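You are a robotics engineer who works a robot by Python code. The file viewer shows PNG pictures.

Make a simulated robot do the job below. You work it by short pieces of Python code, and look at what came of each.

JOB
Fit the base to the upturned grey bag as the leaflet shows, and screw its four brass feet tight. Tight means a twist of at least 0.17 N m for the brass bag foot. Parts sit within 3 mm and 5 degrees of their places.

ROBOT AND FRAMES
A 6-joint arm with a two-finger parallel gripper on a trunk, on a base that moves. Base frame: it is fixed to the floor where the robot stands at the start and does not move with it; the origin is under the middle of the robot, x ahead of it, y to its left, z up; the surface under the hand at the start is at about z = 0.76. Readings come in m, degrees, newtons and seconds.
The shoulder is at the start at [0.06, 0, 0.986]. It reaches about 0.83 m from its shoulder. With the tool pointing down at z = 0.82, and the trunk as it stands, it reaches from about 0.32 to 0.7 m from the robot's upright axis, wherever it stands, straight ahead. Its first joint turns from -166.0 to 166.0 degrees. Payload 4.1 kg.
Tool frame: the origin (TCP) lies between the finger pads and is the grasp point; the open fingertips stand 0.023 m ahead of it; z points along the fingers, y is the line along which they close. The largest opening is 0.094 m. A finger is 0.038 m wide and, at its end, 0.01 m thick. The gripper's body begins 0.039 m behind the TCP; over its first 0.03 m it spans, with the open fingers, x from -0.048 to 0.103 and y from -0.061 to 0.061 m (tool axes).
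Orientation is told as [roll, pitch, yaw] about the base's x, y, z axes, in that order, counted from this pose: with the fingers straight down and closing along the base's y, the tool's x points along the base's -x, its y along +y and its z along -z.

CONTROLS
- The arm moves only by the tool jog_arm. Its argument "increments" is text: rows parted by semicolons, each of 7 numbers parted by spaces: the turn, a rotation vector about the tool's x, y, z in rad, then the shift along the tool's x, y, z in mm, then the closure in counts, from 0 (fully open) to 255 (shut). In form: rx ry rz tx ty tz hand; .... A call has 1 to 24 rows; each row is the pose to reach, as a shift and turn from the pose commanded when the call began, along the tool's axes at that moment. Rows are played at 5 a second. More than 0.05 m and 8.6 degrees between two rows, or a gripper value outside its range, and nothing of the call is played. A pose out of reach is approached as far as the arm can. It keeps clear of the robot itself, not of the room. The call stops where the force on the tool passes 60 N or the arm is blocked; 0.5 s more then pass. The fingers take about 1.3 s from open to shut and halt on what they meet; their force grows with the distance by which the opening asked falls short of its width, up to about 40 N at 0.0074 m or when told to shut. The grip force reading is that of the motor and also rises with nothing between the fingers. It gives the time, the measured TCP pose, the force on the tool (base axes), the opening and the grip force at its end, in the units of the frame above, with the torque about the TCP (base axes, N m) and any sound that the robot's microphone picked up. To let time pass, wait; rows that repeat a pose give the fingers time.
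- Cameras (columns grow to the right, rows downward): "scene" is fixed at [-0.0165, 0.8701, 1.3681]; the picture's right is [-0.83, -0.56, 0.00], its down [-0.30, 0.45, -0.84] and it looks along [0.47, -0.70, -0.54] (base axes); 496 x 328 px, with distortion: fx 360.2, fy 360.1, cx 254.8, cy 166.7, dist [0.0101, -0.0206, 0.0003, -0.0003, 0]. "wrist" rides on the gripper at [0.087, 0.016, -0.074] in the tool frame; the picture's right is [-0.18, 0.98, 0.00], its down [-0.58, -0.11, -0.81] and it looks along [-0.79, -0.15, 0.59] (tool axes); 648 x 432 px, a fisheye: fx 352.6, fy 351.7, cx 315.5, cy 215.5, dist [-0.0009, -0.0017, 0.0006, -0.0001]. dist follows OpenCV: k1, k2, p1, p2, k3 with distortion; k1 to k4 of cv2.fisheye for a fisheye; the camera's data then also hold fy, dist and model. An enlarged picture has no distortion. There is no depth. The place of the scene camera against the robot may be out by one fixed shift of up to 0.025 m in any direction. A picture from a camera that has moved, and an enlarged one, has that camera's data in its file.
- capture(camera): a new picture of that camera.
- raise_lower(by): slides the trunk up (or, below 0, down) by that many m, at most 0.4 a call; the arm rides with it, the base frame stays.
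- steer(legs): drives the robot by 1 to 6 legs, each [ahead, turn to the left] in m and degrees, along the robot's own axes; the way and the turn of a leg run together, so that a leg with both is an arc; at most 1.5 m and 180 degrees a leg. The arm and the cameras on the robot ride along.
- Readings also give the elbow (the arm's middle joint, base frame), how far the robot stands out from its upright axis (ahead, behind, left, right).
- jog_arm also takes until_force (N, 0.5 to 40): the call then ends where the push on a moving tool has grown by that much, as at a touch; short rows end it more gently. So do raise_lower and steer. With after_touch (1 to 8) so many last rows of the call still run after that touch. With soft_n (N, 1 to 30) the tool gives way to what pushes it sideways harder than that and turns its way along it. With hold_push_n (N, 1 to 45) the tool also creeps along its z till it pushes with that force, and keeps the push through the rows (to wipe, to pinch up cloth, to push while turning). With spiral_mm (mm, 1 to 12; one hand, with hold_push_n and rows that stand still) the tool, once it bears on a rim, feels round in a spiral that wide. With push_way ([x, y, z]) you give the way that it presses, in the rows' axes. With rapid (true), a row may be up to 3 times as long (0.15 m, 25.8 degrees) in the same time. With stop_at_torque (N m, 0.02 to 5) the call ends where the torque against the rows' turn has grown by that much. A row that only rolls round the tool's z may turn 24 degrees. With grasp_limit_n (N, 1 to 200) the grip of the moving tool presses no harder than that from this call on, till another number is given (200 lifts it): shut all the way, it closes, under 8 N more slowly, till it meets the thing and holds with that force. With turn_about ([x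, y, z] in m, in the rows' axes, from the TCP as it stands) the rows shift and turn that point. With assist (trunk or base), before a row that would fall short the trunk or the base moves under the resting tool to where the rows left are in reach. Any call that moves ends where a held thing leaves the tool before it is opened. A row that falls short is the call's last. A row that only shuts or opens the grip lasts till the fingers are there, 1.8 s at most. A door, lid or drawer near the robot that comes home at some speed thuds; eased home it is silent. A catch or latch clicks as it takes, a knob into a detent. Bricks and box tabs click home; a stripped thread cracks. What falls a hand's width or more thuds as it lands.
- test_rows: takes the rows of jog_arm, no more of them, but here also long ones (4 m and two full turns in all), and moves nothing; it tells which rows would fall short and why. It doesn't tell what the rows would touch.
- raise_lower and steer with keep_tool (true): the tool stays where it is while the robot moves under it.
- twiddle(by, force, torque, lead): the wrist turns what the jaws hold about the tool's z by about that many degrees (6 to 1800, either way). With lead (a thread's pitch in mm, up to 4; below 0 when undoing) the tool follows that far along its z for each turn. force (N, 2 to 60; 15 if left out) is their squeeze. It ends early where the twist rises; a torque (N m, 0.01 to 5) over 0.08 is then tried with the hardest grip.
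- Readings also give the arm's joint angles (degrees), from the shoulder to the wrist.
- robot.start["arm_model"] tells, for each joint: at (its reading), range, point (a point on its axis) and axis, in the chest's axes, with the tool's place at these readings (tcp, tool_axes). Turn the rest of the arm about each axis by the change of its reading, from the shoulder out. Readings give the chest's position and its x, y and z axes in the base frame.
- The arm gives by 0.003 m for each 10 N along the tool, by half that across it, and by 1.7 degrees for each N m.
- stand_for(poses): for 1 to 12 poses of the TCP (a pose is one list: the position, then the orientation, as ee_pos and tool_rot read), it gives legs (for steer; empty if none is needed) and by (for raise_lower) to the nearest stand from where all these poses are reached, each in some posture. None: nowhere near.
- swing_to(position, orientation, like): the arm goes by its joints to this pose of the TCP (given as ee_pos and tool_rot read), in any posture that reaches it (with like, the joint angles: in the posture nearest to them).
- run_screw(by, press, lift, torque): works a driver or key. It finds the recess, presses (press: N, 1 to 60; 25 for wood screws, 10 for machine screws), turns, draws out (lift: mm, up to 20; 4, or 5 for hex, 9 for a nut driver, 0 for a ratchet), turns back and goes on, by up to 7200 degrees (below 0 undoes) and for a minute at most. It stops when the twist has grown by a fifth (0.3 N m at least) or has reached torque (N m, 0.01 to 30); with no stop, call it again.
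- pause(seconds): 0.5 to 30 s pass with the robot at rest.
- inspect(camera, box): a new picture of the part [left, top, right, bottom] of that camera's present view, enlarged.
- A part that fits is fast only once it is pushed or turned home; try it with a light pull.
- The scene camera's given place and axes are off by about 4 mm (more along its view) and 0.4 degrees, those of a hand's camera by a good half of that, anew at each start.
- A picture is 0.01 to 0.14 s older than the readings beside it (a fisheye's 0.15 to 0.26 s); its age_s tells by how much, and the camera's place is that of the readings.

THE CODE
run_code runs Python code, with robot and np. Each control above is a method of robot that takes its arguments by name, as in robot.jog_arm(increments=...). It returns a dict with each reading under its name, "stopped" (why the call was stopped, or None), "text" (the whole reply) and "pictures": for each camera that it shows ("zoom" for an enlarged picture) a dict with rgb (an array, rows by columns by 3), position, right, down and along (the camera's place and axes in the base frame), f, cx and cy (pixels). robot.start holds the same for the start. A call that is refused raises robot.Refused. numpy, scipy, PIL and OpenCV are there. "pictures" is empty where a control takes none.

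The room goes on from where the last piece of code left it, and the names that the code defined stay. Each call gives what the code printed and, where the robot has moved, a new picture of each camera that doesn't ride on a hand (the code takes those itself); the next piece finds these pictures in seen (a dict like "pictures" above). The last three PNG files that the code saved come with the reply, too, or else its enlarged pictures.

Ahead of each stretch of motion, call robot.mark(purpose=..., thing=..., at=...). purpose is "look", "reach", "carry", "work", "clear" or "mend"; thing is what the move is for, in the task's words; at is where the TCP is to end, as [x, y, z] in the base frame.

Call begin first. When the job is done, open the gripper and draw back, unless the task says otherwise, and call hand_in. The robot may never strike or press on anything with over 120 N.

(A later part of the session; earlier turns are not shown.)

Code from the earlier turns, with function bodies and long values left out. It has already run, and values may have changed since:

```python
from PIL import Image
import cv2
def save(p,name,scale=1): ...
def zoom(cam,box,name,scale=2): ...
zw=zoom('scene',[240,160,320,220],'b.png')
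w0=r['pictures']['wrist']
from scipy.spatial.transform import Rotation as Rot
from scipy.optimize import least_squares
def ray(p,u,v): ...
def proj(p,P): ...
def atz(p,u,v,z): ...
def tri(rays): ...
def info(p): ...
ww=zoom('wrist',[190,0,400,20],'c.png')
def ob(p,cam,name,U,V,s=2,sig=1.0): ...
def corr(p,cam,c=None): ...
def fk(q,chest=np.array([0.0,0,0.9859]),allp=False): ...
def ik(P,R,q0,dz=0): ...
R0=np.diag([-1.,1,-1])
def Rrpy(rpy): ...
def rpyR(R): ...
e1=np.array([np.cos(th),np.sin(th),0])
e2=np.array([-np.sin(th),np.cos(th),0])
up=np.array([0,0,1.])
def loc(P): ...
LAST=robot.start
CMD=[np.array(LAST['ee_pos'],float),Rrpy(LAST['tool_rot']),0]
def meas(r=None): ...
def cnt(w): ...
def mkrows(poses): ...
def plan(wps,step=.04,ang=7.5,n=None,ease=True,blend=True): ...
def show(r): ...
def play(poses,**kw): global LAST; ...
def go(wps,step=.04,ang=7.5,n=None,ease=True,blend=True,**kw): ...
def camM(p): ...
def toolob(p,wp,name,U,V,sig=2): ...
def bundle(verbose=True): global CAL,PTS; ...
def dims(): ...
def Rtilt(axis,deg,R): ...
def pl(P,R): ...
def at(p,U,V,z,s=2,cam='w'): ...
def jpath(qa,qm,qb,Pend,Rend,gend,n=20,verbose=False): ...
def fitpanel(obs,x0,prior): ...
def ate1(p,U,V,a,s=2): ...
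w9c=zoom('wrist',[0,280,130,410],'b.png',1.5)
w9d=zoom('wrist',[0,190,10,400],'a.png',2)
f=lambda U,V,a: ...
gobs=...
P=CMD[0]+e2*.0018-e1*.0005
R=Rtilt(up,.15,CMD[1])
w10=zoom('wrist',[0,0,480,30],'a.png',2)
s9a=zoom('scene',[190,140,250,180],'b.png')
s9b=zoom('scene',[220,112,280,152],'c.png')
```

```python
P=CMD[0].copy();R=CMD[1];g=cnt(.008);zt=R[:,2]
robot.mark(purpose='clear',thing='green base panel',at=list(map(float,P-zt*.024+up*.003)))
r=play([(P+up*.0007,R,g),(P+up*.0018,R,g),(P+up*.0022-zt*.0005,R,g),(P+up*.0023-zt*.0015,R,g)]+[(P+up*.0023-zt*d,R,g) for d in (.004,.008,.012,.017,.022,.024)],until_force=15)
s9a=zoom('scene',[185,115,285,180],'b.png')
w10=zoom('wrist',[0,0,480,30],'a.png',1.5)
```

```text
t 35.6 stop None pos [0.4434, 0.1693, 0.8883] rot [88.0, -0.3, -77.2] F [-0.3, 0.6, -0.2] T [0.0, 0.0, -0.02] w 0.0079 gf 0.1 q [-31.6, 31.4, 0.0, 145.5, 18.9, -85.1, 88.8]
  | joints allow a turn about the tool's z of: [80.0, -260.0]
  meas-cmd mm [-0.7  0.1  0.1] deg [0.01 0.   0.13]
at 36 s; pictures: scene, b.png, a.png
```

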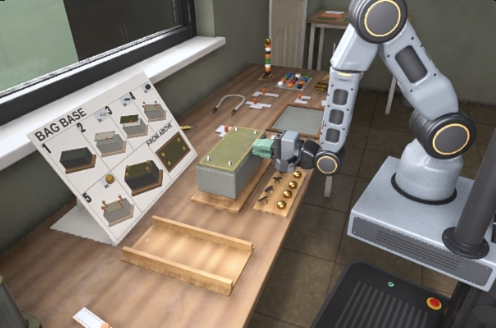

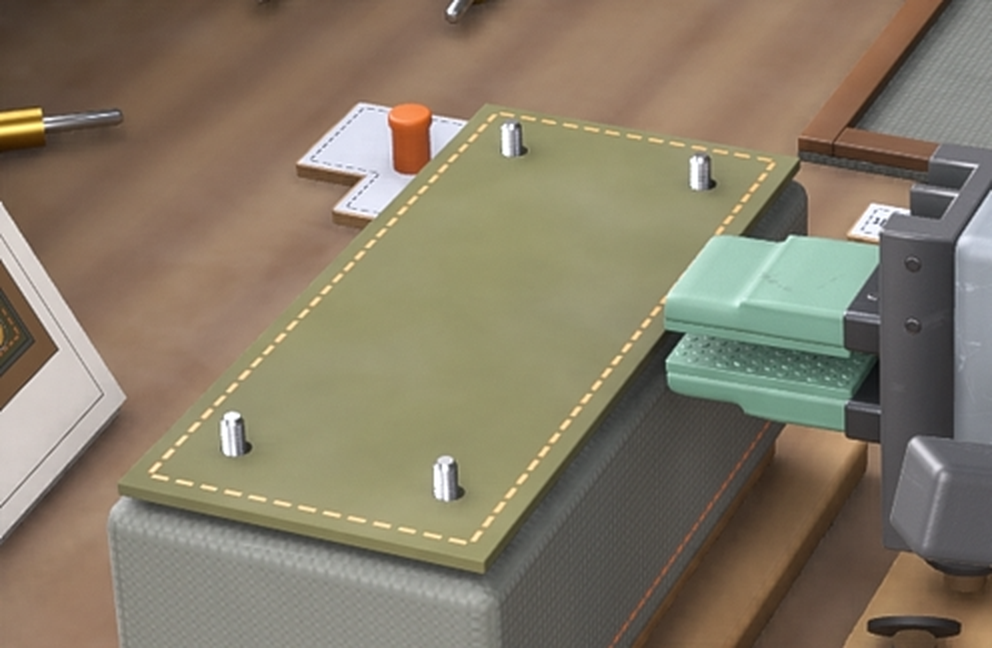

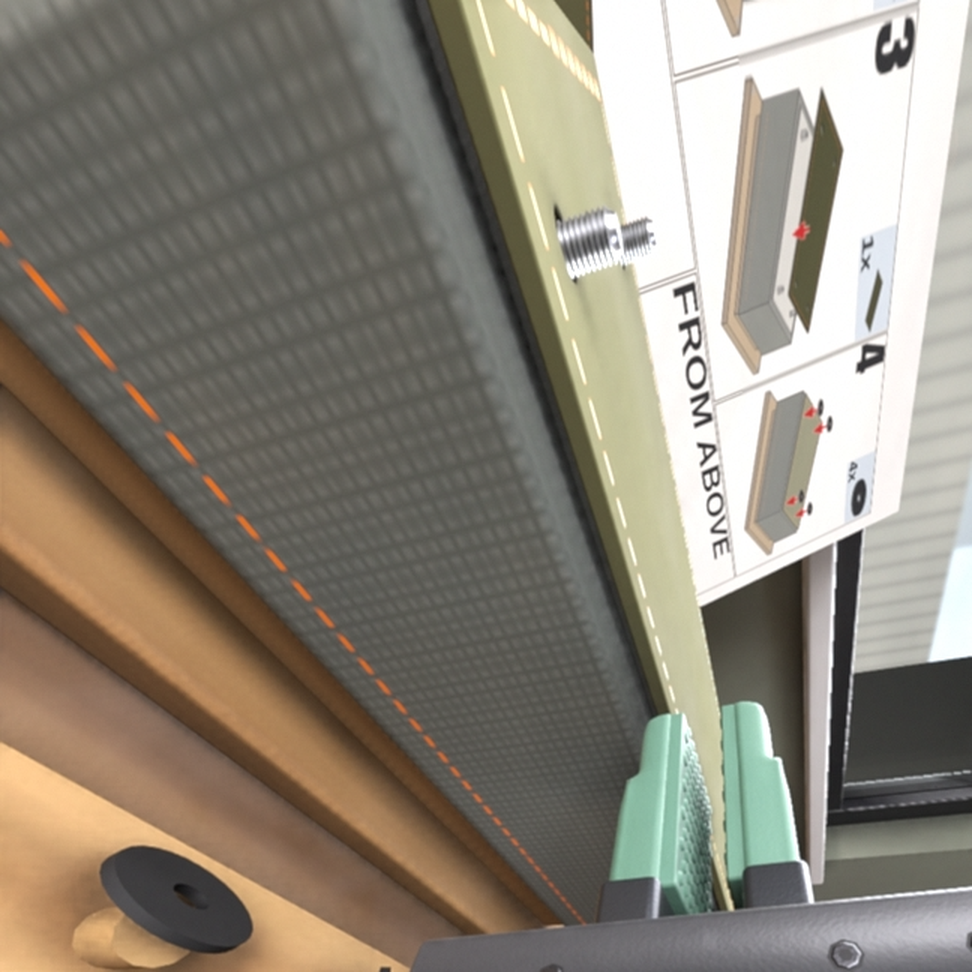

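```python
zw2=zoom('scene',[245,162,315,216],'a.png')
def nvec(t,a): t,a=np.radians([t,a]); return np.array([np.sin(t)*np.cos(a),np.sin(t)*np.sin(a),np.cos(t)])
def circ(c,n,r,k=72):
    u=np.cross(n,[0.3,1,0.1]);u/=np.linalg.norm(u);v=np.cross(n,u);a=np.linspace(0,2*np.pi,k,endpoint=False)
    return c+r*(np.outer(np.cos(a),u)+np.outer(np.sin(a),v))
def darkcontour(p,U,V,s=2):
    im=p['rgb'].astype(float);big=cv2.resize(im,None,fx=4,fy=4,interpolation=cv2.INTER_CUBIC)
    m=((big[...,0]-big[...,2]<26)&(big[...,0]<150)).astype(np.uint8)
    cs,_=cv2.findContours(m,cv2.RETR_EXTERNAL,cv2.CHAIN_APPROX_NONE)
    c=max(cs,key=lambda c:cv2.pointPolygonTest(c,(U*4/s,V*4/s),True))[:,0].astype(float)
    c=(c+.5)/4-.5;return c[::max(1,len(c)//60)]
def sil(p,cam,c,n,r,h):
    uv=proj(corr(p,cam),np.vstack([circ(c+n*h/2,n,r),circ(c-n*h/2,n,r)]))
    from scipy.spatial import ConvexHull
    return ConvexHull(uv).equations
def fitwasher(views,x0):
    cs=[darkcontour(p,U,V,s) for p,cam,U,V,s,sd in views]
    def f(x):
        r=[]
        for i,((p,cam,U,V,s,sd),c) in enumerate(zip(views,cs)):
            sh=x[7+3*i:10+3*i]
            n=np.r_[x[3:5],1];n=n/np.linalg.norm(n)
            eq=sil(p,cam,x[:3]+sh,n,x[5],x[6]);r+=list((c@eq[:,:2].T+eq[:,2]).max(1));r+=list(sh/sd)
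        return np.r_[r,(x[6]-.0025)/.001]
    s=least_squares(f,np.r_[x0,.0115,.0025,np.zeros(3*len(views))],x_scale=[.001]*3+[.1]*2+[.001]*(2+3*len(views)),loss='soft_l1')
    x=s.x;n=np.r_[x[3:5],1];n/=np.linalg.norm(n)
    print(x[:3],loc(x[:3]),'tilt %.1f az %.1f r %.2f h %.2f rms %.2f'%(np.degrees(np.arccos(n[2])),np.degrees(np.arctan2(n[1],n[0])),x[5]*1e3,x[6]*1e3,np.sqrt(np.mean(s.fun**2))))
    return x[:3],n
WS={}
A1=PTS['A1']
WS[1]=fitwasher([(zw,'s',490,110,2,.0003),(ww,'w',240,700,2,.0003)],np.r_[A1,0,0])
WS[2]=fitwasher([(zw,'s',440,192,2,.0003),(ww,'w',450,590,2,.0003),(w9c,'w',690,480,1.5,.002)],np.r_[A1+e2*.042+e1*.005,.4,-.6])
WS[3]=fitwasher([(zw,'s',350,325,2,.0003),(ww,'w',740,520,2,.0003),(w9d,'w',400,650,2,.002)],np.r_[A1+e2*.1+e1*.008,.7,.3])
WS[4]=fitwasher([(zw,'s',290,428,2,.0003),(ww,'w',990,380,2,.0003)],np.r_[A1+e2*.15+e1*.008,.7,0])
print(loc(at(s9a,500,610,.864,cam='s')),loc(at(s9a,484,561,.8757,cam='s')),loc(at(s9a,118,485,.8757,cam='s')),loc(at(s9a,800,157,.8757,cam='s')),loc(at(s9a,486,104,.8757,cam='s')))
```

```text
[0.4272 0.0887 0.78  ] [-0.1196 -0.0742  0.78  ] tilt 2.1 az 127.1 r 13.07 h 1.92 rms 0.22
[0.4201 0.1307 0.7788] [-0.1172 -0.0317  0.7788] tilt 41.7 az -59.1 r 13.00 h 1.84 rms 0.79
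[0.4132 0.1871 0.7776] [-0.1113  0.0249  0.7776] tilt 40.9 az 12.4 r 13.03 h 2.64 rms 0.31
[0.4027 0.2322 0.7772] [-0.1115  0.0712  0.7772] tilt 38.7 az -10.4 r 13.11 h 2.42 rms 0.45
[-0.056  0.117  0.864] [-0.051   0.1145  0.8757] [0.0497 0.1154 0.8757] [-0.0507 -0.1175  0.8757] [ 0.0504 -0.117   0.8757]
at 36 s; pictures: a.png
```

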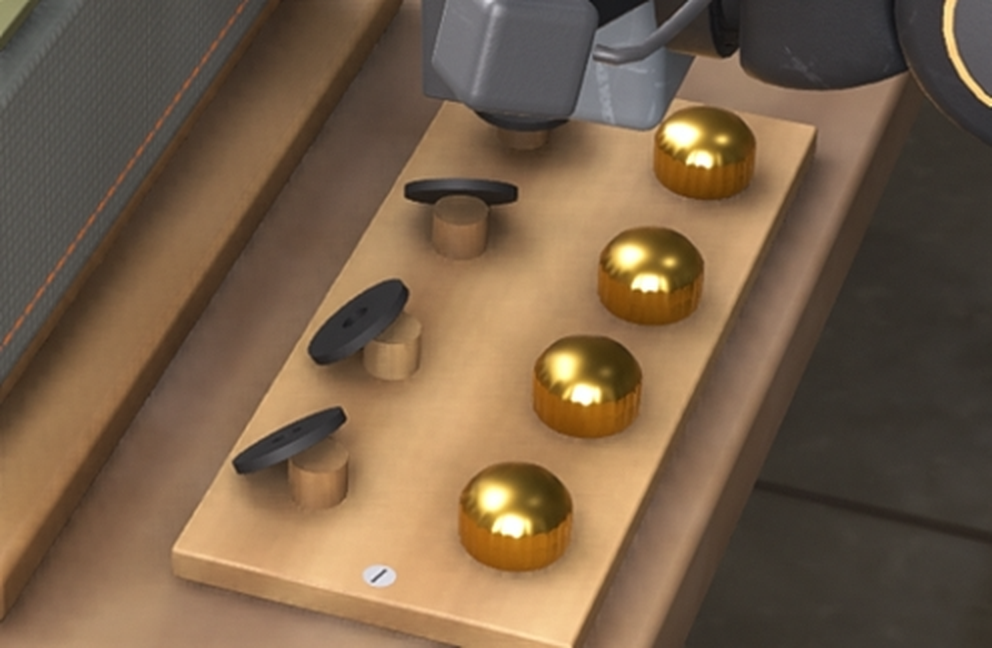

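```python
def wpath(ctrl,Rend,gend,qguess,n=20,verbose=False,sfrac=1.0):
    ch=np.array(LAST['chest position']);qa=np.array(LAST['joint angles'],float)
    ctrl=[CMD[0]]+[np.array(c,float) for c in ctrl]
    qb=ik(ctrl[-1],Rend,qguess,ch[2]-.9859)[0]
    pa,Ra=fk(qa,ch);pb,Rb=fk(qb,ch)
    dra,drb=Rot.from_matrix(CMD[1]@Ra.T).as_rotvec(),Rot.from_matrix(Rend@Rb.T).as_rotvec()
    out=[];q=qa.copy();prev=CMD
    for t in np.linspace(0,1,n+1)[1:]:
        s_=.5*t+.5*(3*t*t-2*t**3)
        c=list(ctrl)
        while len(c)>1: c=[a*(1-s_)+b*s_ for a,b in zip(c,c[1:])]
        p=c[0];q[4:]=qa[4:]+(qb[4:]-qa[4:])*s_
        off=(1-s_)*(CMD[0]-pa)+s_*(ctrl[-1]-pb)
        x=least_squares(lambda x:(fk([x[0],x[1],0,x[2],*q[4:]],ch)[0]+off-p)*100,q[[0,1,3]]).x;q[[0,1,3]]=x
        Rr=Rot.from_matrix(Rot.from_rotvec((1-s_)*dra+s_*drb).as_matrix()@fk(q,ch)[1]).as_matrix()
        out.append((p,Rr,CMD[2]+(gend-CMD[2])*min(1,s_*1.2)))
        if verbose:
            cs=np.array([loc(p+Rr@np.array([a,b,z])) for a in(-.03,.03) for b in(-.052,.052) for z in(-.039,-.1)])
            print(q.round(0),loc(p),loc(p+Rr[:,2]*.023),'body e1max %.3f zmin %.3f'%(cs[:,0].max(),cs[:,2].min()),loc(p+Rr@[.095,.016,-.08]),round(np.degrees(Rot.from_matrix(Rr@prev[1].T).magnitude()),1))
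        prev=out[-1]
    out[-1]=(ctrl[-1],Rend,gend)
    return out
Rv=Rrpy([0,0,12.9])
D=np.array([.001,0,0])
Pa=np.r_[WS[1][0][:2],.7755+.023]-D
gW=cnt(.035)
pth=wpath([CMD[0]+up*.04-e1*.005-e2*.01,Pa+up*.13,Pa+up*.02],Rv,gW,[-14,28,0,113,0,39,0],n=22,verbose=True)
print(robot.test_rows(increments=mkrows(pth))['text'])
```

```text
[-31.  29.   0. 146.  18. -82.  87.] [-0.0856 -0.0004  0.8912] [-0.0627 -0.0004  0.8897] body e1max -0.121 zmin 0.841 [-0.1646  0.0951  0.9088] 2.5
[-31.  27.   0. 147.  18. -78.  84.] [-0.0863 -0.0018  0.8946] [-0.0634 -0.0017  0.8923] body e1max -0.120 zmin 0.845 [-0.1654  0.0938  0.9113] 3.1
[-30.  24.   0. 147.  17. -74.  81.] [-0.0872 -0.0037  0.8983] [-0.0644 -0.0035  0.8951] body e1max -0.118 zmin 0.849 [-0.1667  0.0918  0.9137] 3.6
[-29.  21.   0. 148.  16. -69.  77.] [-0.0884 -0.0062  0.902 ] [-0.0658 -0.0059  0.8977] body e1max -0.116 zmin 0.854 [-0.1686  0.0889  0.916 ] 4.1
[-28.  18.   0. 149.  16. -64.  73.] [-0.09   -0.0095  0.9055] [-0.0676 -0.009   0.9001] body e1max -0.114 zmin 0.859 [-0.1712  0.085   0.9178] 4.5
[-27.  15.   0. 149.  15. -58.  69.] [-0.0919 -0.0134  0.9085] [-0.0699 -0.0129  0.9019] body e1max -0.112 zmin 0.864 [-0.1746  0.08    0.9191] 4.9
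[-26.  12.   0. 149.  14. -52.  64.] [-0.0941 -0.018   0.9109] [-0.0725 -0.0174  0.903 ] body e1max -0.110 zmin 0.868 [-0.1787  0.0739  0.9198] 5.3
[-25.   9.   0. 149.  13. -46.  60.] [-0.0965 -0.0232  0.9123] [-0.0754 -0.0225  0.9031] body e1max -0.108 zmin 0.873 [-0.1835  0.0666  0.9199] 5.7
[-23.   7.   0. 149.  12. -39.  55.] [-0.0992 -0.0287  0.9127] [-0.0788 -0.028   0.9021] body e1max -0.106 zmin 0.877 [-0.189   0.0583  0.9195] 6.0
[-22.   5.   0. 148.  11. -32.  50.] [-0.102  -0.0346  0.9118] [-0.0823 -0.0338  0.8998] body e1max -0.104 zmin 0.881 [-0.1949  0.049   0.9185] 6.3
[-20.   4.   0. 147.   9. -26.  45.] [-0.1048 -0.0405  0.9096] [-0.0861 -0.0398  0.8961] body e1max -0.102 zmin 0.885 [-0.2012  0.039   0.9173] 6.6
[-19.   3.   0. 146.   8. -19.  40.] [-0.1075 -0.0464  0.9059] [-0.0901 -0.0457  0.8909] body e1max -0.100 zmin 0.887 [-0.2075  0.0284  0.9158] 6.9
[-18.   3.   0. 144.   7. -12.  35.] [-0.1102 -0.0519  0.9008] [-0.0941 -0.0513  0.8843] body e1max -0.098 zmin 0.889 [-0.2135  0.0175  0.9144] 7.1
[-16.   4.   0. 143.   6.  -5.  30.] [-0.1126 -0.057   0.8942] [-0.0981 -0.0564  0.8764] body e1max -0.096 zmin 0.890 [-0.2188  0.0065  0.9131] 7.2
[-15.   5.   0. 140.   5.   1.  25.] [-0.1147 -0.0616  0.8863] [-0.102  -0.061   0.8672] body e1max -0.094 zmin 0.890 [-0.2231 -0.0043  0.9119] 7.3
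[-15.   7.   0. 138.   4.   7.  21.] [-0.1165 -0.0654  0.8773] [-0.1057 -0.0649  0.857 ] body e1max -0.093 zmin 0.888 [-0.2261 -0.0147  0.9107] 7.3
[-14.   9.   0. 135.   3.  13.  17.] [-0.118  -0.0685  0.8675] [-0.1091 -0.068   0.8462] body e1max -0.092 zmin 0.885 [-0.2275 -0.0245  0.9094] 7.2
[-14.  12.   0. 132.   3.  18.  13.] [-0.1191 -0.0708  0.8571] [-0.1123 -0.0704  0.8351] body e1max -0.091 zmin 0.881 [-0.2273 -0.0334  0.9079] 7.0
[-14.  15.   0. 130.   2.  23.   9.] [-0.1199 -0.0724  0.8465] [-0.115  -0.0721  0.8241] body e1max -0.091 zmin 0.876 [-0.2256 -0.0413  0.906 ] 6.6
[-13.  18.   0. 127.   1.  27.   6.] [-0.1203 -0.0734  0.8363] [-0.1173 -0.0732  0.8135] body e1max -0.090 zmin 0.870 [-0.2228 -0.0481  0.9037] 6.0
[-14.  21.   0. 124.   0.  31.   3.] [-0.1206 -0.0739  0.8268] [-0.1192 -0.0738  0.8038] body e1max -0.090 zmin 0.864 [-0.2193 -0.0537  0.9011] 5.3
[-14.  24.   0. 122.   0.  34.   1.] [-0.1206 -0.074   0.8185] [-0.1206 -0.074   0.7955] body e1max -0.091 zmin 0.857 [-0.2156 -0.058   0.8985] 4.4
would fall short: row 3, 4, 5, 6, 7, 8, 9, 10, 11, 12, 13, 14, 15, 16, 17, 18, 19, 20, 21, 22 (row 3: joint 3 at its end (1 is at the shoulder); short by 0.005 m and 3.0 degrees; another posture of the arm reaches the last pose; with assist the robot looks for a place from which the rows are in reach)
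at 36 s; pictures: scene
```

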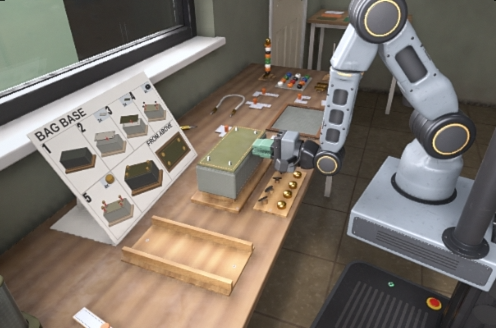

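```python
pth=wpath([CMD[0]+up*.055+e1*.02-e2*.01,Pa+up*.14+e1*.012,Pa+up*.02],Rv,gW,[-14,28,0,113,0,39,0],n=21,verbose=True)
t=robot.test_rows(increments=mkrows(pth))['text'];print(t)
```

```text
[-31.  29.   0. 146.  18. -82.  86.] [-0.0837 -0.0005  0.8925] [-0.0607 -0.0005  0.8911] body e1max -0.119 zmin 0.842 [-0.1627  0.0952  0.9098] 2.4
[-31.  27.   0. 146.  18. -78.  83.] [-0.0822 -0.0019  0.8975] [-0.0593 -0.0019  0.8953] body e1max -0.116 zmin 0.847 [-0.1613  0.0939  0.9135] 3.0
[-30.  24.   0. 147.  17. -73.  80.] [-0.081  -0.004   0.9027] [-0.0582 -0.0038  0.8997] body e1max -0.112 zmin 0.853 [-0.1604  0.0917  0.9171] 3.6
[-29.  21.   0. 147.  16. -68.  76.] [-0.0802 -0.0068  0.9079] [-0.0576 -0.0065  0.9039] body e1max -0.108 zmin 0.859 [-0.1603  0.0886  0.9205] 4.1
[-28.  18.   0. 147.  15. -62.  72.] [-0.08   -0.0104  0.9127] [-0.0576 -0.01    0.9076] body e1max -0.105 zmin 0.865 [-0.1612  0.0844  0.9233] 4.6
[-27.  15.   0. 147.  14. -56.  67.] [-0.0805 -0.0147  0.9168] [-0.0584 -0.0142  0.9105] body e1max -0.101 zmin 0.871 [-0.1633  0.0789  0.9254] 5.1
[-25.  12.   0. 147.  13. -50.  63.] [-0.0816 -0.0197  0.9199] [-0.06   -0.0191  0.9122] body e1max -0.098 zmin 0.877 [-0.1666  0.0721  0.9265] 5.6
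[-24.   9.   0. 147.  12. -43.  58.] [-0.0835 -0.0252  0.9217] [-0.0624 -0.0246  0.9126] body e1max -0.096 zmin 0.882 [-0.1711  0.0641  0.9268] 6.1
[-22.   7.   0. 146.  11. -36.  53.] [-0.0861 -0.0312  0.9219] [-0.0657 -0.0305  0.9113] body e1max -0.093 zmin 0.887 [-0.1769  0.0549  0.9262] 6.5
[-21.   5.   0. 146.  10. -29.  47.] [-0.0892 -0.0374  0.9204] [-0.0697 -0.0367  0.9083] body e1max -0.091 zmin 0.890 [-0.1835  0.0448  0.925 ] 6.8
[-19.   4.   0. 145.   9. -22.  42.] [-0.0927 -0.0436  0.9171] [-0.0743 -0.0429  0.9033] body e1max -0.089 zmin 0.893 [-0.1909  0.0339  0.9232] 7.2
[-18.   3.   0. 143.   8. -15.  37.] [-0.0965 -0.0496  0.9119] [-0.0794 -0.0489  0.8965] body e1max -0.088 zmin 0.895 [-0.1984  0.0225  0.9212] 7.4
[-17.   4.   0. 142.   7.  -8.  32.] [-0.1003 -0.0552  0.9049] [-0.0848 -0.0545  0.888 ] body e1max -0.087 zmin 0.896 [-0.2058  0.0109  0.9192] 7.6
[-16.   5.   0. 140.   6.  -1.  27.] [-0.1041 -0.0601  0.8962] [-0.0903 -0.0595  0.8778] body e1max -0.086 zmin 0.896 [-0.2123 -0.0006  0.9171] 7.8
[-15.   6.   0. 137.   5.   5.  22.] [-0.1077 -0.0644  0.8861] [-0.0959 -0.0638  0.8664] body e1max -0.086 zmin 0.894 [-0.2176 -0.0117  0.9151] 7.8
[-14.   9.   0. 135.   4.  11.  17.] [-0.111  -0.0678  0.8749] [-0.1013 -0.0673  0.8541] body e1max -0.086 zmin 0.890 [-0.2212 -0.0222  0.913 ] 7.8
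[-14.  12.   0. 132.   3.  17.  13.] [-0.1138 -0.0704  0.863 ] [-0.1063 -0.07    0.8413] body e1max -0.087 zmin 0.885 [-0.223  -0.0318  0.9107] 7.5
[-14.  15.   0. 130.   2.  22.   9.] [-0.1162 -0.0722  0.8508] [-0.1109 -0.0719  0.8285] body e1max -0.087 zmin 0.879 [-0.2229 -0.0403  0.9081] 7.1
[-13.  18.   0. 127.   1.  27.   6.] [-0.1181 -0.0733  0.839 ] [-0.1148 -0.0731  0.8162] body e1max -0.089 zmin 0.872 [-0.2213 -0.0475  0.9051] 6.5
[-13.  21.   0. 124.   1.  31.   3.] [-0.1196 -0.0739  0.828 ] [-0.1181 -0.0738  0.8051] body e1max -0.090 zmin 0.865 [-0.2187 -0.0534  0.9018] 5.7
[-14.  24.   0. 122.   0.  34.   1.] [-0.1206 -0.074   0.8185] [-0.1206 -0.074   0.7955] body e1max -0.091 zmin 0.857 [-0.2156 -0.058   0.8985] 4.8
every row is in reach
at 36 s; pictures: scene
```

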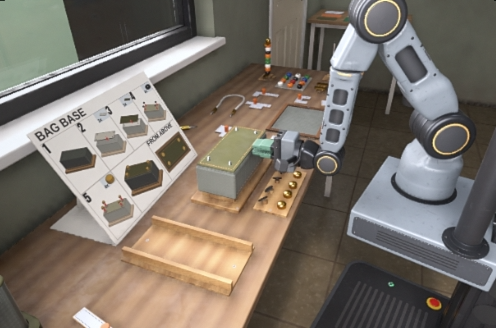

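```python
robot.mark(purpose='reach',thing='washer',at=list(map(float,Pa)))
r=play(pth)
w11=zoom('wrist',[230,40,420,210],'a.png',1.5)
s11=zoom('scene',[245,140,325,200],'b.png')
```

```text
t 37.1 stop None pos [0.4524, 0.1629, 0.9112] rot [77.9, -11.6, -73.6] F [-0.1, 0.2, -0.1] T [-0.02, -0.05, 0.03] w 0.014 gf 0.2 q [-28.2, 19.2, 0.0, 146.7, 15.6, -64.5, 74.2]
  | out of reach, approached as far as the arm can: row 5 (row 5: joint 3 at its end (1 is at the shoulder); short by 0.004 m and 2.0 degrees) | joints allow a turn about the tool's z of: [90.0, -240.0]
  meas-cmd mm [26.2 74.2 92.7] deg [ 66.22 -50.84 -64.08]
at 37 s; pictures: scene, a.png, b.png
```

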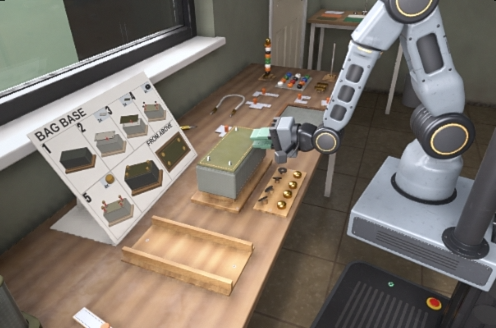

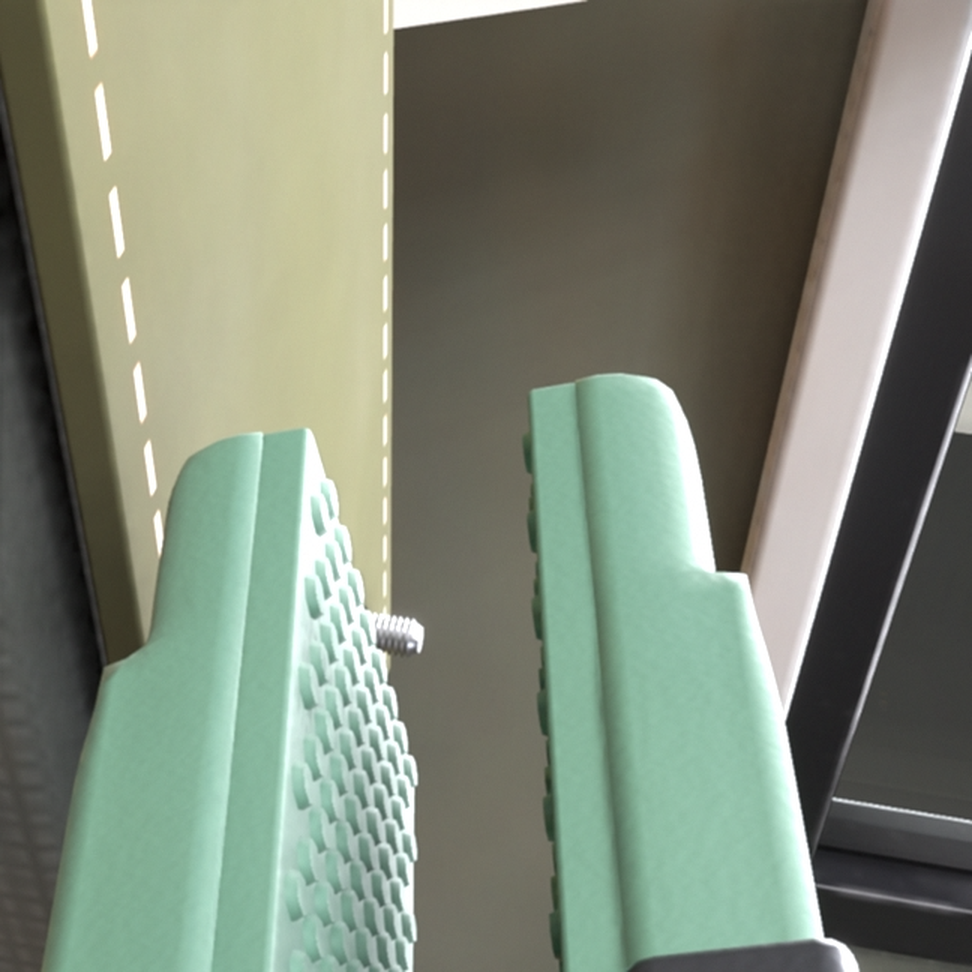

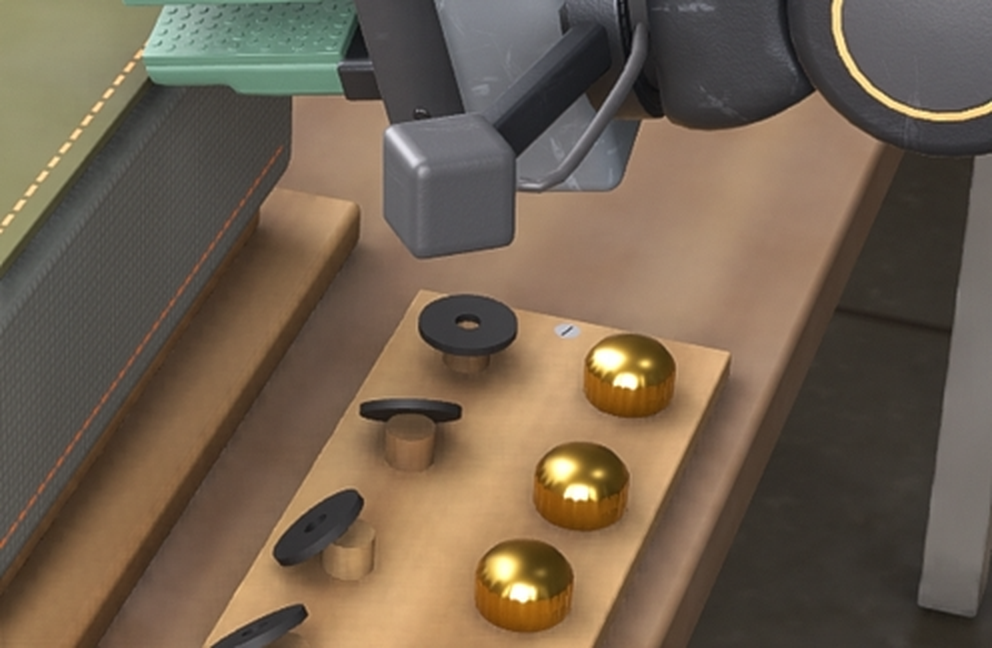

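```python
def play(poses,**kw):
    global LAST
    r=robot.jog_arm(increments=mkrows(poses),**kw);LAST=r
    if r['stopped'] or 'out of reach' in r['text'] or any(k in kw for k in ('hold_push_n','soft_n')): CMD[0],CMD[1]=meas(r);CMD[2]=poses[-1][2]
    else: CMD[:]=list(poses[-1])
    show(r); print('  meas-cmd mm',((meas()[0]-CMD[0])*1000).round(1),'deg',np.degrees(Rot.from_matrix(meas()[1]@CMD[1].T).as_rotvec()).round(2))
    return r
CMD[0],CMD[1]=meas();CMD[2]=cnt(.014)
pth=wpath([CMD[0]+up*.02+e1*.022-e2*.02,Pa+up*.115+e1*.012,Pa+up*.02],Rv,gW,[-14,28,0,113,0,39,0],n=18,verbose=True)
t=robot.test_rows(increments=mkrows(pth))['text'];print(t)
```

```text
[-28.  18.   0. 146.  15. -61.  72.] [-0.0766 -0.0095  0.913 ] [-0.0543 -0.0091  0.9077] body e1max -0.101 zmin 0.866 [-0.158   0.0849  0.9245] 2.6
[-27.  16.   0. 146.  14. -57.  69.] [-0.0749 -0.0123  0.9149] [-0.0527 -0.0118  0.9088] body e1max -0.097 zmin 0.869 [-0.1572  0.0816  0.925 ] 3.4
[-26.  14.   0. 146.  14. -53.  65.] [-0.0736 -0.0158  0.9167] [-0.0517 -0.0152  0.9096] body e1max -0.092 zmin 0.873 [-0.1573  0.077   0.9252] 4.1
[-25.  13.   0. 145.  13. -47.  61.] [-0.0732 -0.02    0.918 ] [-0.0517 -0.0194  0.9098] body e1max -0.088 zmin 0.876 [-0.1587  0.0712  0.9251] 4.7
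[-23.  11.   0. 145.  12. -42.  57.] [-0.0738 -0.0249  0.9185] [-0.0528 -0.0242  0.9091] body e1max -0.085 zmin 0.880 [-0.1617  0.0641  0.9245] 5.4
[-22.   9.   0. 144.  11. -35.  52.] [-0.0755 -0.0304  0.918 ] [-0.0552 -0.0297  0.9072] body e1max -0.082 zmin 0.883 [-0.1663  0.0557  0.9234] 5.9
[-21.   7.   0. 143.  10. -29.  48.] [-0.0784 -0.0362  0.9162] [-0.0589 -0.0355  0.9039] body e1max -0.080 zmin 0.887 [-0.1725  0.0461  0.9219] 6.4
[-19.   6.   0. 143.   9. -22.  43.] [-0.0822 -0.0423  0.9129] [-0.0638 -0.0415  0.8991] body e1max -0.078 zmin 0.889 [-0.18    0.0356  0.9201] 6.9
[-18.   6.   0. 141.   8. -15.  37.] [-0.0868 -0.0483  0.908 ] [-0.0697 -0.0476  0.8926] body e1max -0.078 zmin 0.891 [-0.1883  0.0243  0.9182] 7.2
[-17.   6.   0. 140.   7.  -8.  32.] [-0.0919 -0.054   0.9014] [-0.0764 -0.0533  0.8845] body e1max -0.078 zmin 0.892 [-0.1969  0.0127  0.9163] 7.5
[-16.   6.   0. 138.   6.  -2.  27.] [-0.0972 -0.0592  0.8932] [-0.0834 -0.0585  0.8748] body e1max -0.079 zmin 0.892 [-0.205   0.001   0.9145] 7.8
[-15.   8.   0. 136.   5.   5.  22.] [-0.1024 -0.0637  0.8836] [-0.0905 -0.0631  0.8639] body e1max -0.080 zmin 0.891 [-0.2119 -0.0105  0.9128] 7.9
[-14.  10.   0. 134.   4.  11.  18.] [-0.1071 -0.0674  0.8729] [-0.0974 -0.0668  0.852 ] body e1max -0.082 zmin 0.888 [-0.2171 -0.0213  0.911 ] 7.8
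[-14.  12.   0. 132.   3.  17.  14.] [-0.1113 -0.0702  0.8613] [-0.1038 -0.0697  0.8396] body e1max -0.084 zmin 0.884 [-0.2203 -0.0312  0.9091] 7.6
[-14.  15.   0. 129.   2.  22.  10.] [-0.1147 -0.0721  0.8495] [-0.1094 -0.0718  0.8271] body e1max -0.086 zmin 0.878 [-0.2213 -0.04    0.9069] 7.2
[-13.  18.   0. 127.   1.  27.   6.] [-0.1174 -0.0733  0.838 ] [-0.1141 -0.0731  0.8152] body e1max -0.088 zmin 0.871 [-0.2205 -0.0475  0.9043] 6.6
[-13.  21.   0. 124.   1.  31.   3.] [-0.1193 -0.0739  0.8274] [-0.1179 -0.0738  0.8045] body e1max -0.089 zmin 0.864 [-0.2183 -0.0535  0.9014] 5.8
[-14.  24.   0. 122.   0.  34.   1.] [-0.1206 -0.074   0.8185] [-0.1206 -0.074   0.7955] body e1max -0.091 zmin 0.857 [-0.2156 -0.058   0.8985] 4.7
every row is in reach
at 37 s; pictures: scene
```

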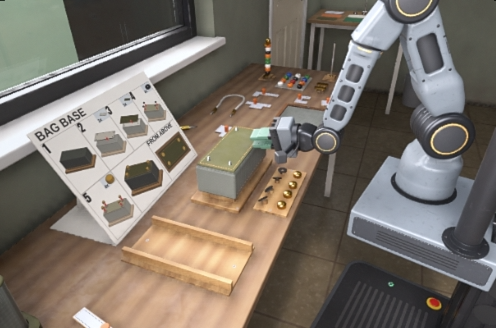

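```python
r=play(pth)
w11=zoom('wrist',[230,40,420,210],'a.png',1.5)
s11=zoom('scene',[245,140,325,200],'b.png')
```

```text
t 41.2 stop None pos [0.4261, 0.088, 0.8189] rot [-0.4, -0.3, 12.8] F [0.7, 0.6, 0.2] T [-0.01, 0.06, -0.03] w 0.0329 gf 0.1 q [-13.6, 23.4, 0.0, 122.4, -0.6, 33.9, 1.3]
  | joints allow a turn about the tool's z of: [170.0, -170.0]
  meas-cmd mm [-0.1 -0.7  0.4] deg [-0.32 -0.38 -0.1 ]
at 41 s; pictures: scene, a.png, b.png
```

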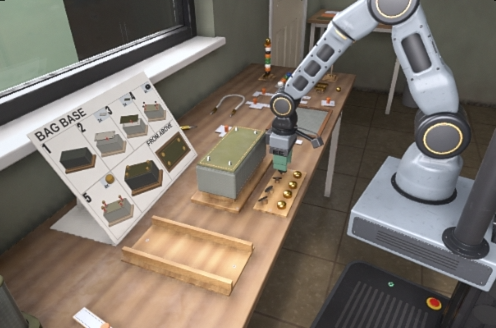

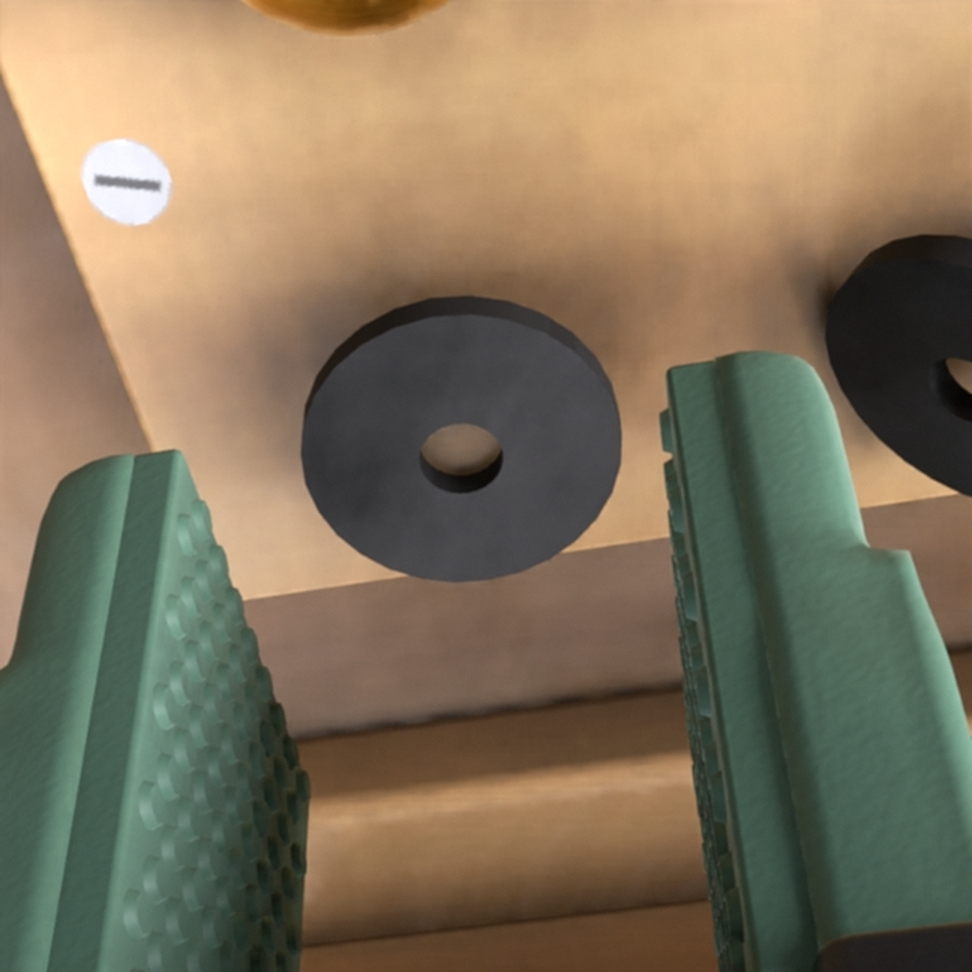

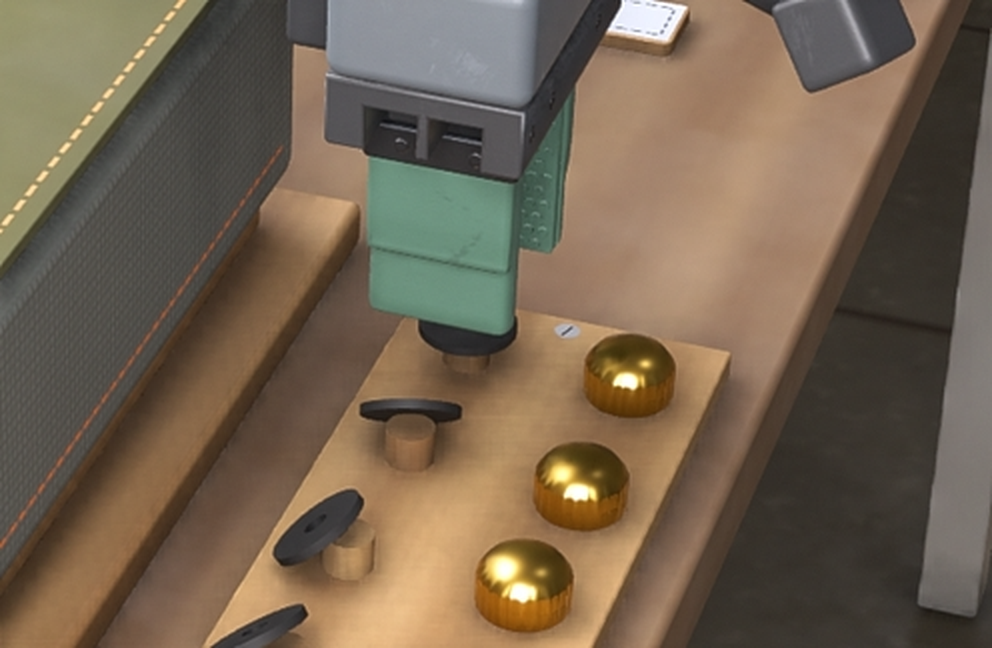

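```python
MT=R0.T@camM(w0)
def toolcam(p):
    q=dict(p);q['position']=np.array([.087,.016,-.074]);q['right'],q['down'],q['along']=MT.T;return q
def tcpcam(p):
    R=camM(p)@MT.T;return np.array(p['position'])-R@[.087,.016,-.074],R
def fitw1(p,U,V,s,c0,n0,nsd=.02,r=.01305,h=.0025):
    c=darkcontour(p,U,V,s)
    def f(x):
        n=Rot.from_rotvec(x[3:]).apply(n0);eq=sil(p,'w',x[:3],n,r,h);return np.r_[(c@eq[:,:2].T+eq[:,2]).max(1),x[3:]/nsd]
    s_=least_squares(f,np.r_[c0,0,0,0],x_scale=[.001]*3+[.1]*3,loss='soft_l1');print('rms',np.sqrt(np.mean(s_.fun**2)))
    return s_.x[:3],Rot.from_rotvec(s_.x[3:]).apply(n0)
c,n=fitw1(w11,370,450,1.5,WS[1][0],up,.003);Pt,Rt=tcpcam(w11);print(c,n,loc(c),loc(Pt),loc(at(w11,461.5,457.5,.7808,1.5)))
d=c-Pt;print(d)
if np.linalg.norm(d[:2])<.005 and abs(d[2]+.039)<.003:
    T=CMD[0]+d+up*.019
    r=go([(T,Rv,None)],n=4)
    r=play([(T,Rv,255)],grasp_limit_n=10)
    w12=zoom('wrist',[260,70,390,200],'a.png',1.5)
    s12=zoom('scene',[245,140,325,200],'b.png')
```

```text
rms 1.292028055395938
[0.4236 0.0874 0.7802] [ 0.001  -0.0007  1.    ] [-0.1235 -0.0747  0.7802] [-0.12   -0.0751  0.8186] [-0.123  -0.0747  0.7808]
[-0.0035 -0.0004 -0.0384]
t 42.4 stop None pos [0.4238, 0.0875, 0.7972] rot [-0.3, -0.3, 12.7] F [-0.2, 0.6, 0.9] T [-0.01, 0.04, -0.02] w 0.0329 gf 0.0 q [-13.7, 26.1, 0.0, 123.2, -0.6, 30.3, 1.6]
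  | joints allow a turn about the tool's z of: [170.0, -170.0]
  meas-cmd mm [ 1.  -0.8 -1.9] deg [-0.23 -0.36 -0.2 ]
t 43.6 stop None pos [0.4235, 0.0875, 0.7981] rot [-0.3, -0.3, 12.7] F [0.4, 0.5, 0.3] T [0.01, 0.0, -0.03] w 0.0264 gf 9.3 q [-13.7, 26.0, 0.0, 123.2, -0.7, 30.5, 1.6]
  | mean force: [-0.22, -0.08, 0.19] | joints allow a turn about the tool's z of: [170.0, -170.0]
  meas-cmd mm [ 0.7 -0.8 -1. ] deg [-0.23 -0.36 -0.2 ]
at 44 s; pictures: scene, a.png, b.png
```

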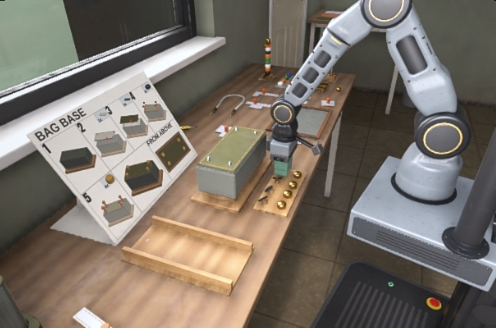

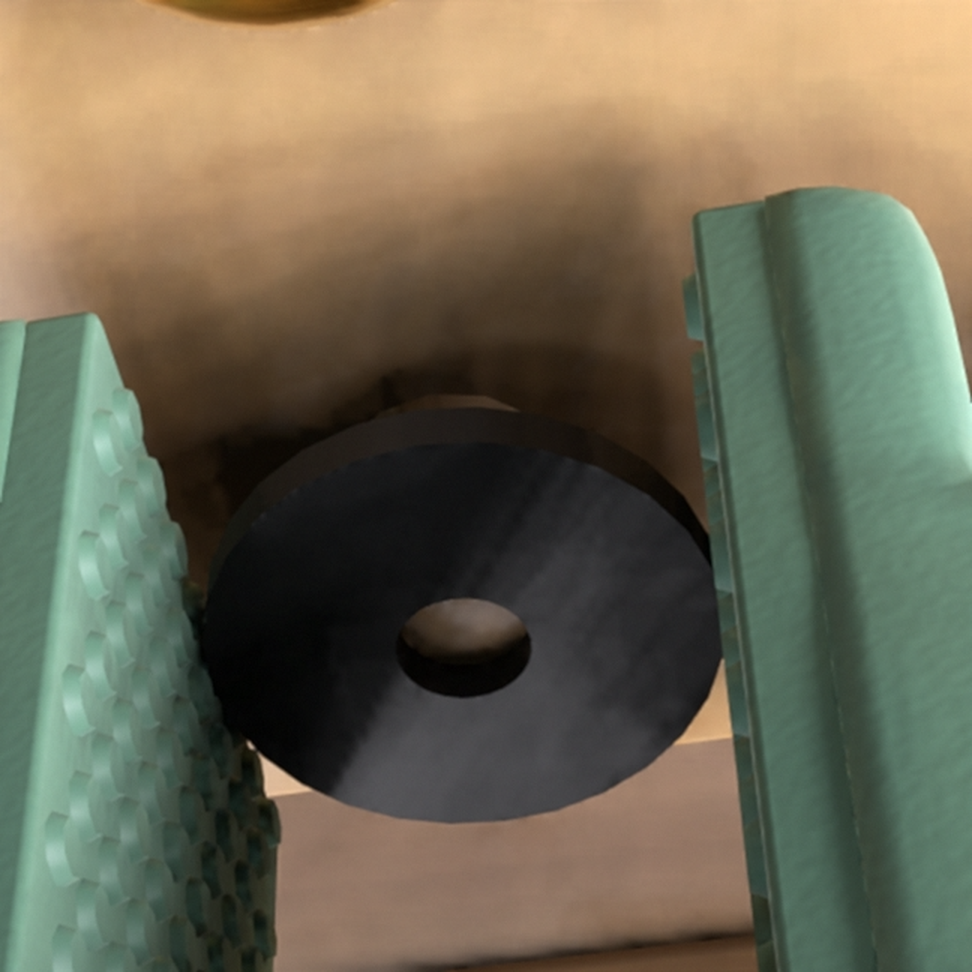

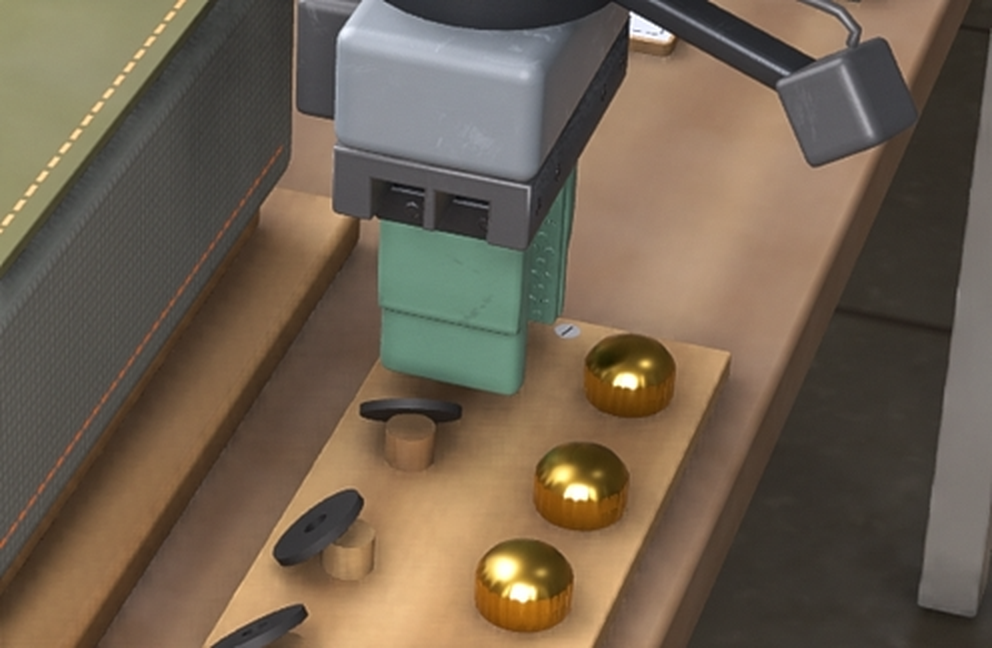

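```python
def fitcirc(p,pts,s,c0,n0,r,hole=None,nsd=.01):
    q=corr(toolcam(p),'w');rs=[ray(q,(U+.5)/s-.5,(V+.5)/s-.5) for U,V in pts+([hole] if hole else [])]
    def f(x):
        n=Rot.from_rotvec(x[3:]).apply(n0);out=[]
        uv=proj(q,circ(x[:3],n,r,720))
        from scipy.spatial import ConvexHull
        eq=ConvexHull(uv).equations;c=(np.array(pts)+.5)/s-.5
        out=list((c@eq[:,:2].T+eq[:,2]).max(1))
        if hole: out+=list(proj(q,x[:3])[0]-((np.array(hole)+.5)/s-.5))
        return np.r_[out,x[3:]/nsd]
    s_=least_squares(f,np.r_[c0,0,0,0],x_scale=[.001]*3+[.1]*3);print('rms',np.sqrt(np.mean(s_.fun**2)))
    return s_.x[:3],Rot.from_rotvec(s_.x[3:]).apply(n0)
ct,nt=fitcirc(w12,[(460,442),(300,483),(620,478),(204,620),(465,823),(330,792),(620,783),(700,708)],1.5,[0,0,.017],[0,0,-1.],.01315,(464,647),.05);print(ct,nt)
cb=ct-nt*.0025
ST={i:np.r_[PTS['S%d'%i][:2],.8857] for i in (1,2,3,4)}
T=ST[3]+up*.015-Rv@cb-D
P=CMD[0].copy()
robot.mark(purpose='carry',thing='washer',at=list(map(float,T-up*.02)))
r=go([(P+up*.03,Rv,255),(np.r_[(P+e2*.03+e1*.005)[:2],.932],Rv,255),(T+up*.01-e1*.02-e2*.02,Rv,255),(T,Rv,255)],step=.03)
w13=zoom('wrist',[200,0,460,200],'a.png',2)
s13=zoom('scene',[185,135,245,175],'b.png')
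```

```text
rms 0.6290871738501597
[-0.0004  0.0002  0.0173] [-0.0003 -0.0209 -0.9998]
t 46.8 stop None pos [0.5345, 0.2817, 0.9195] rot [-0.4, -0.3, 12.6] F [-0.2, 0.4, -1.0] T [-0.02, 0.03, 0.01] w 0.0264 gf 9.7 q [-30.8, 39.9, 0.0, 73.7, -0.5, 66.3, 18.3]
  | joints allow a turn about the tool's z of: [150.0, -190.0]
  meas-cmd mm [-0.5  0.3 -1. ] deg [-0.32 -0.38 -0.3 ]
at 47 s; pictures: scene, a.png, b.png
```

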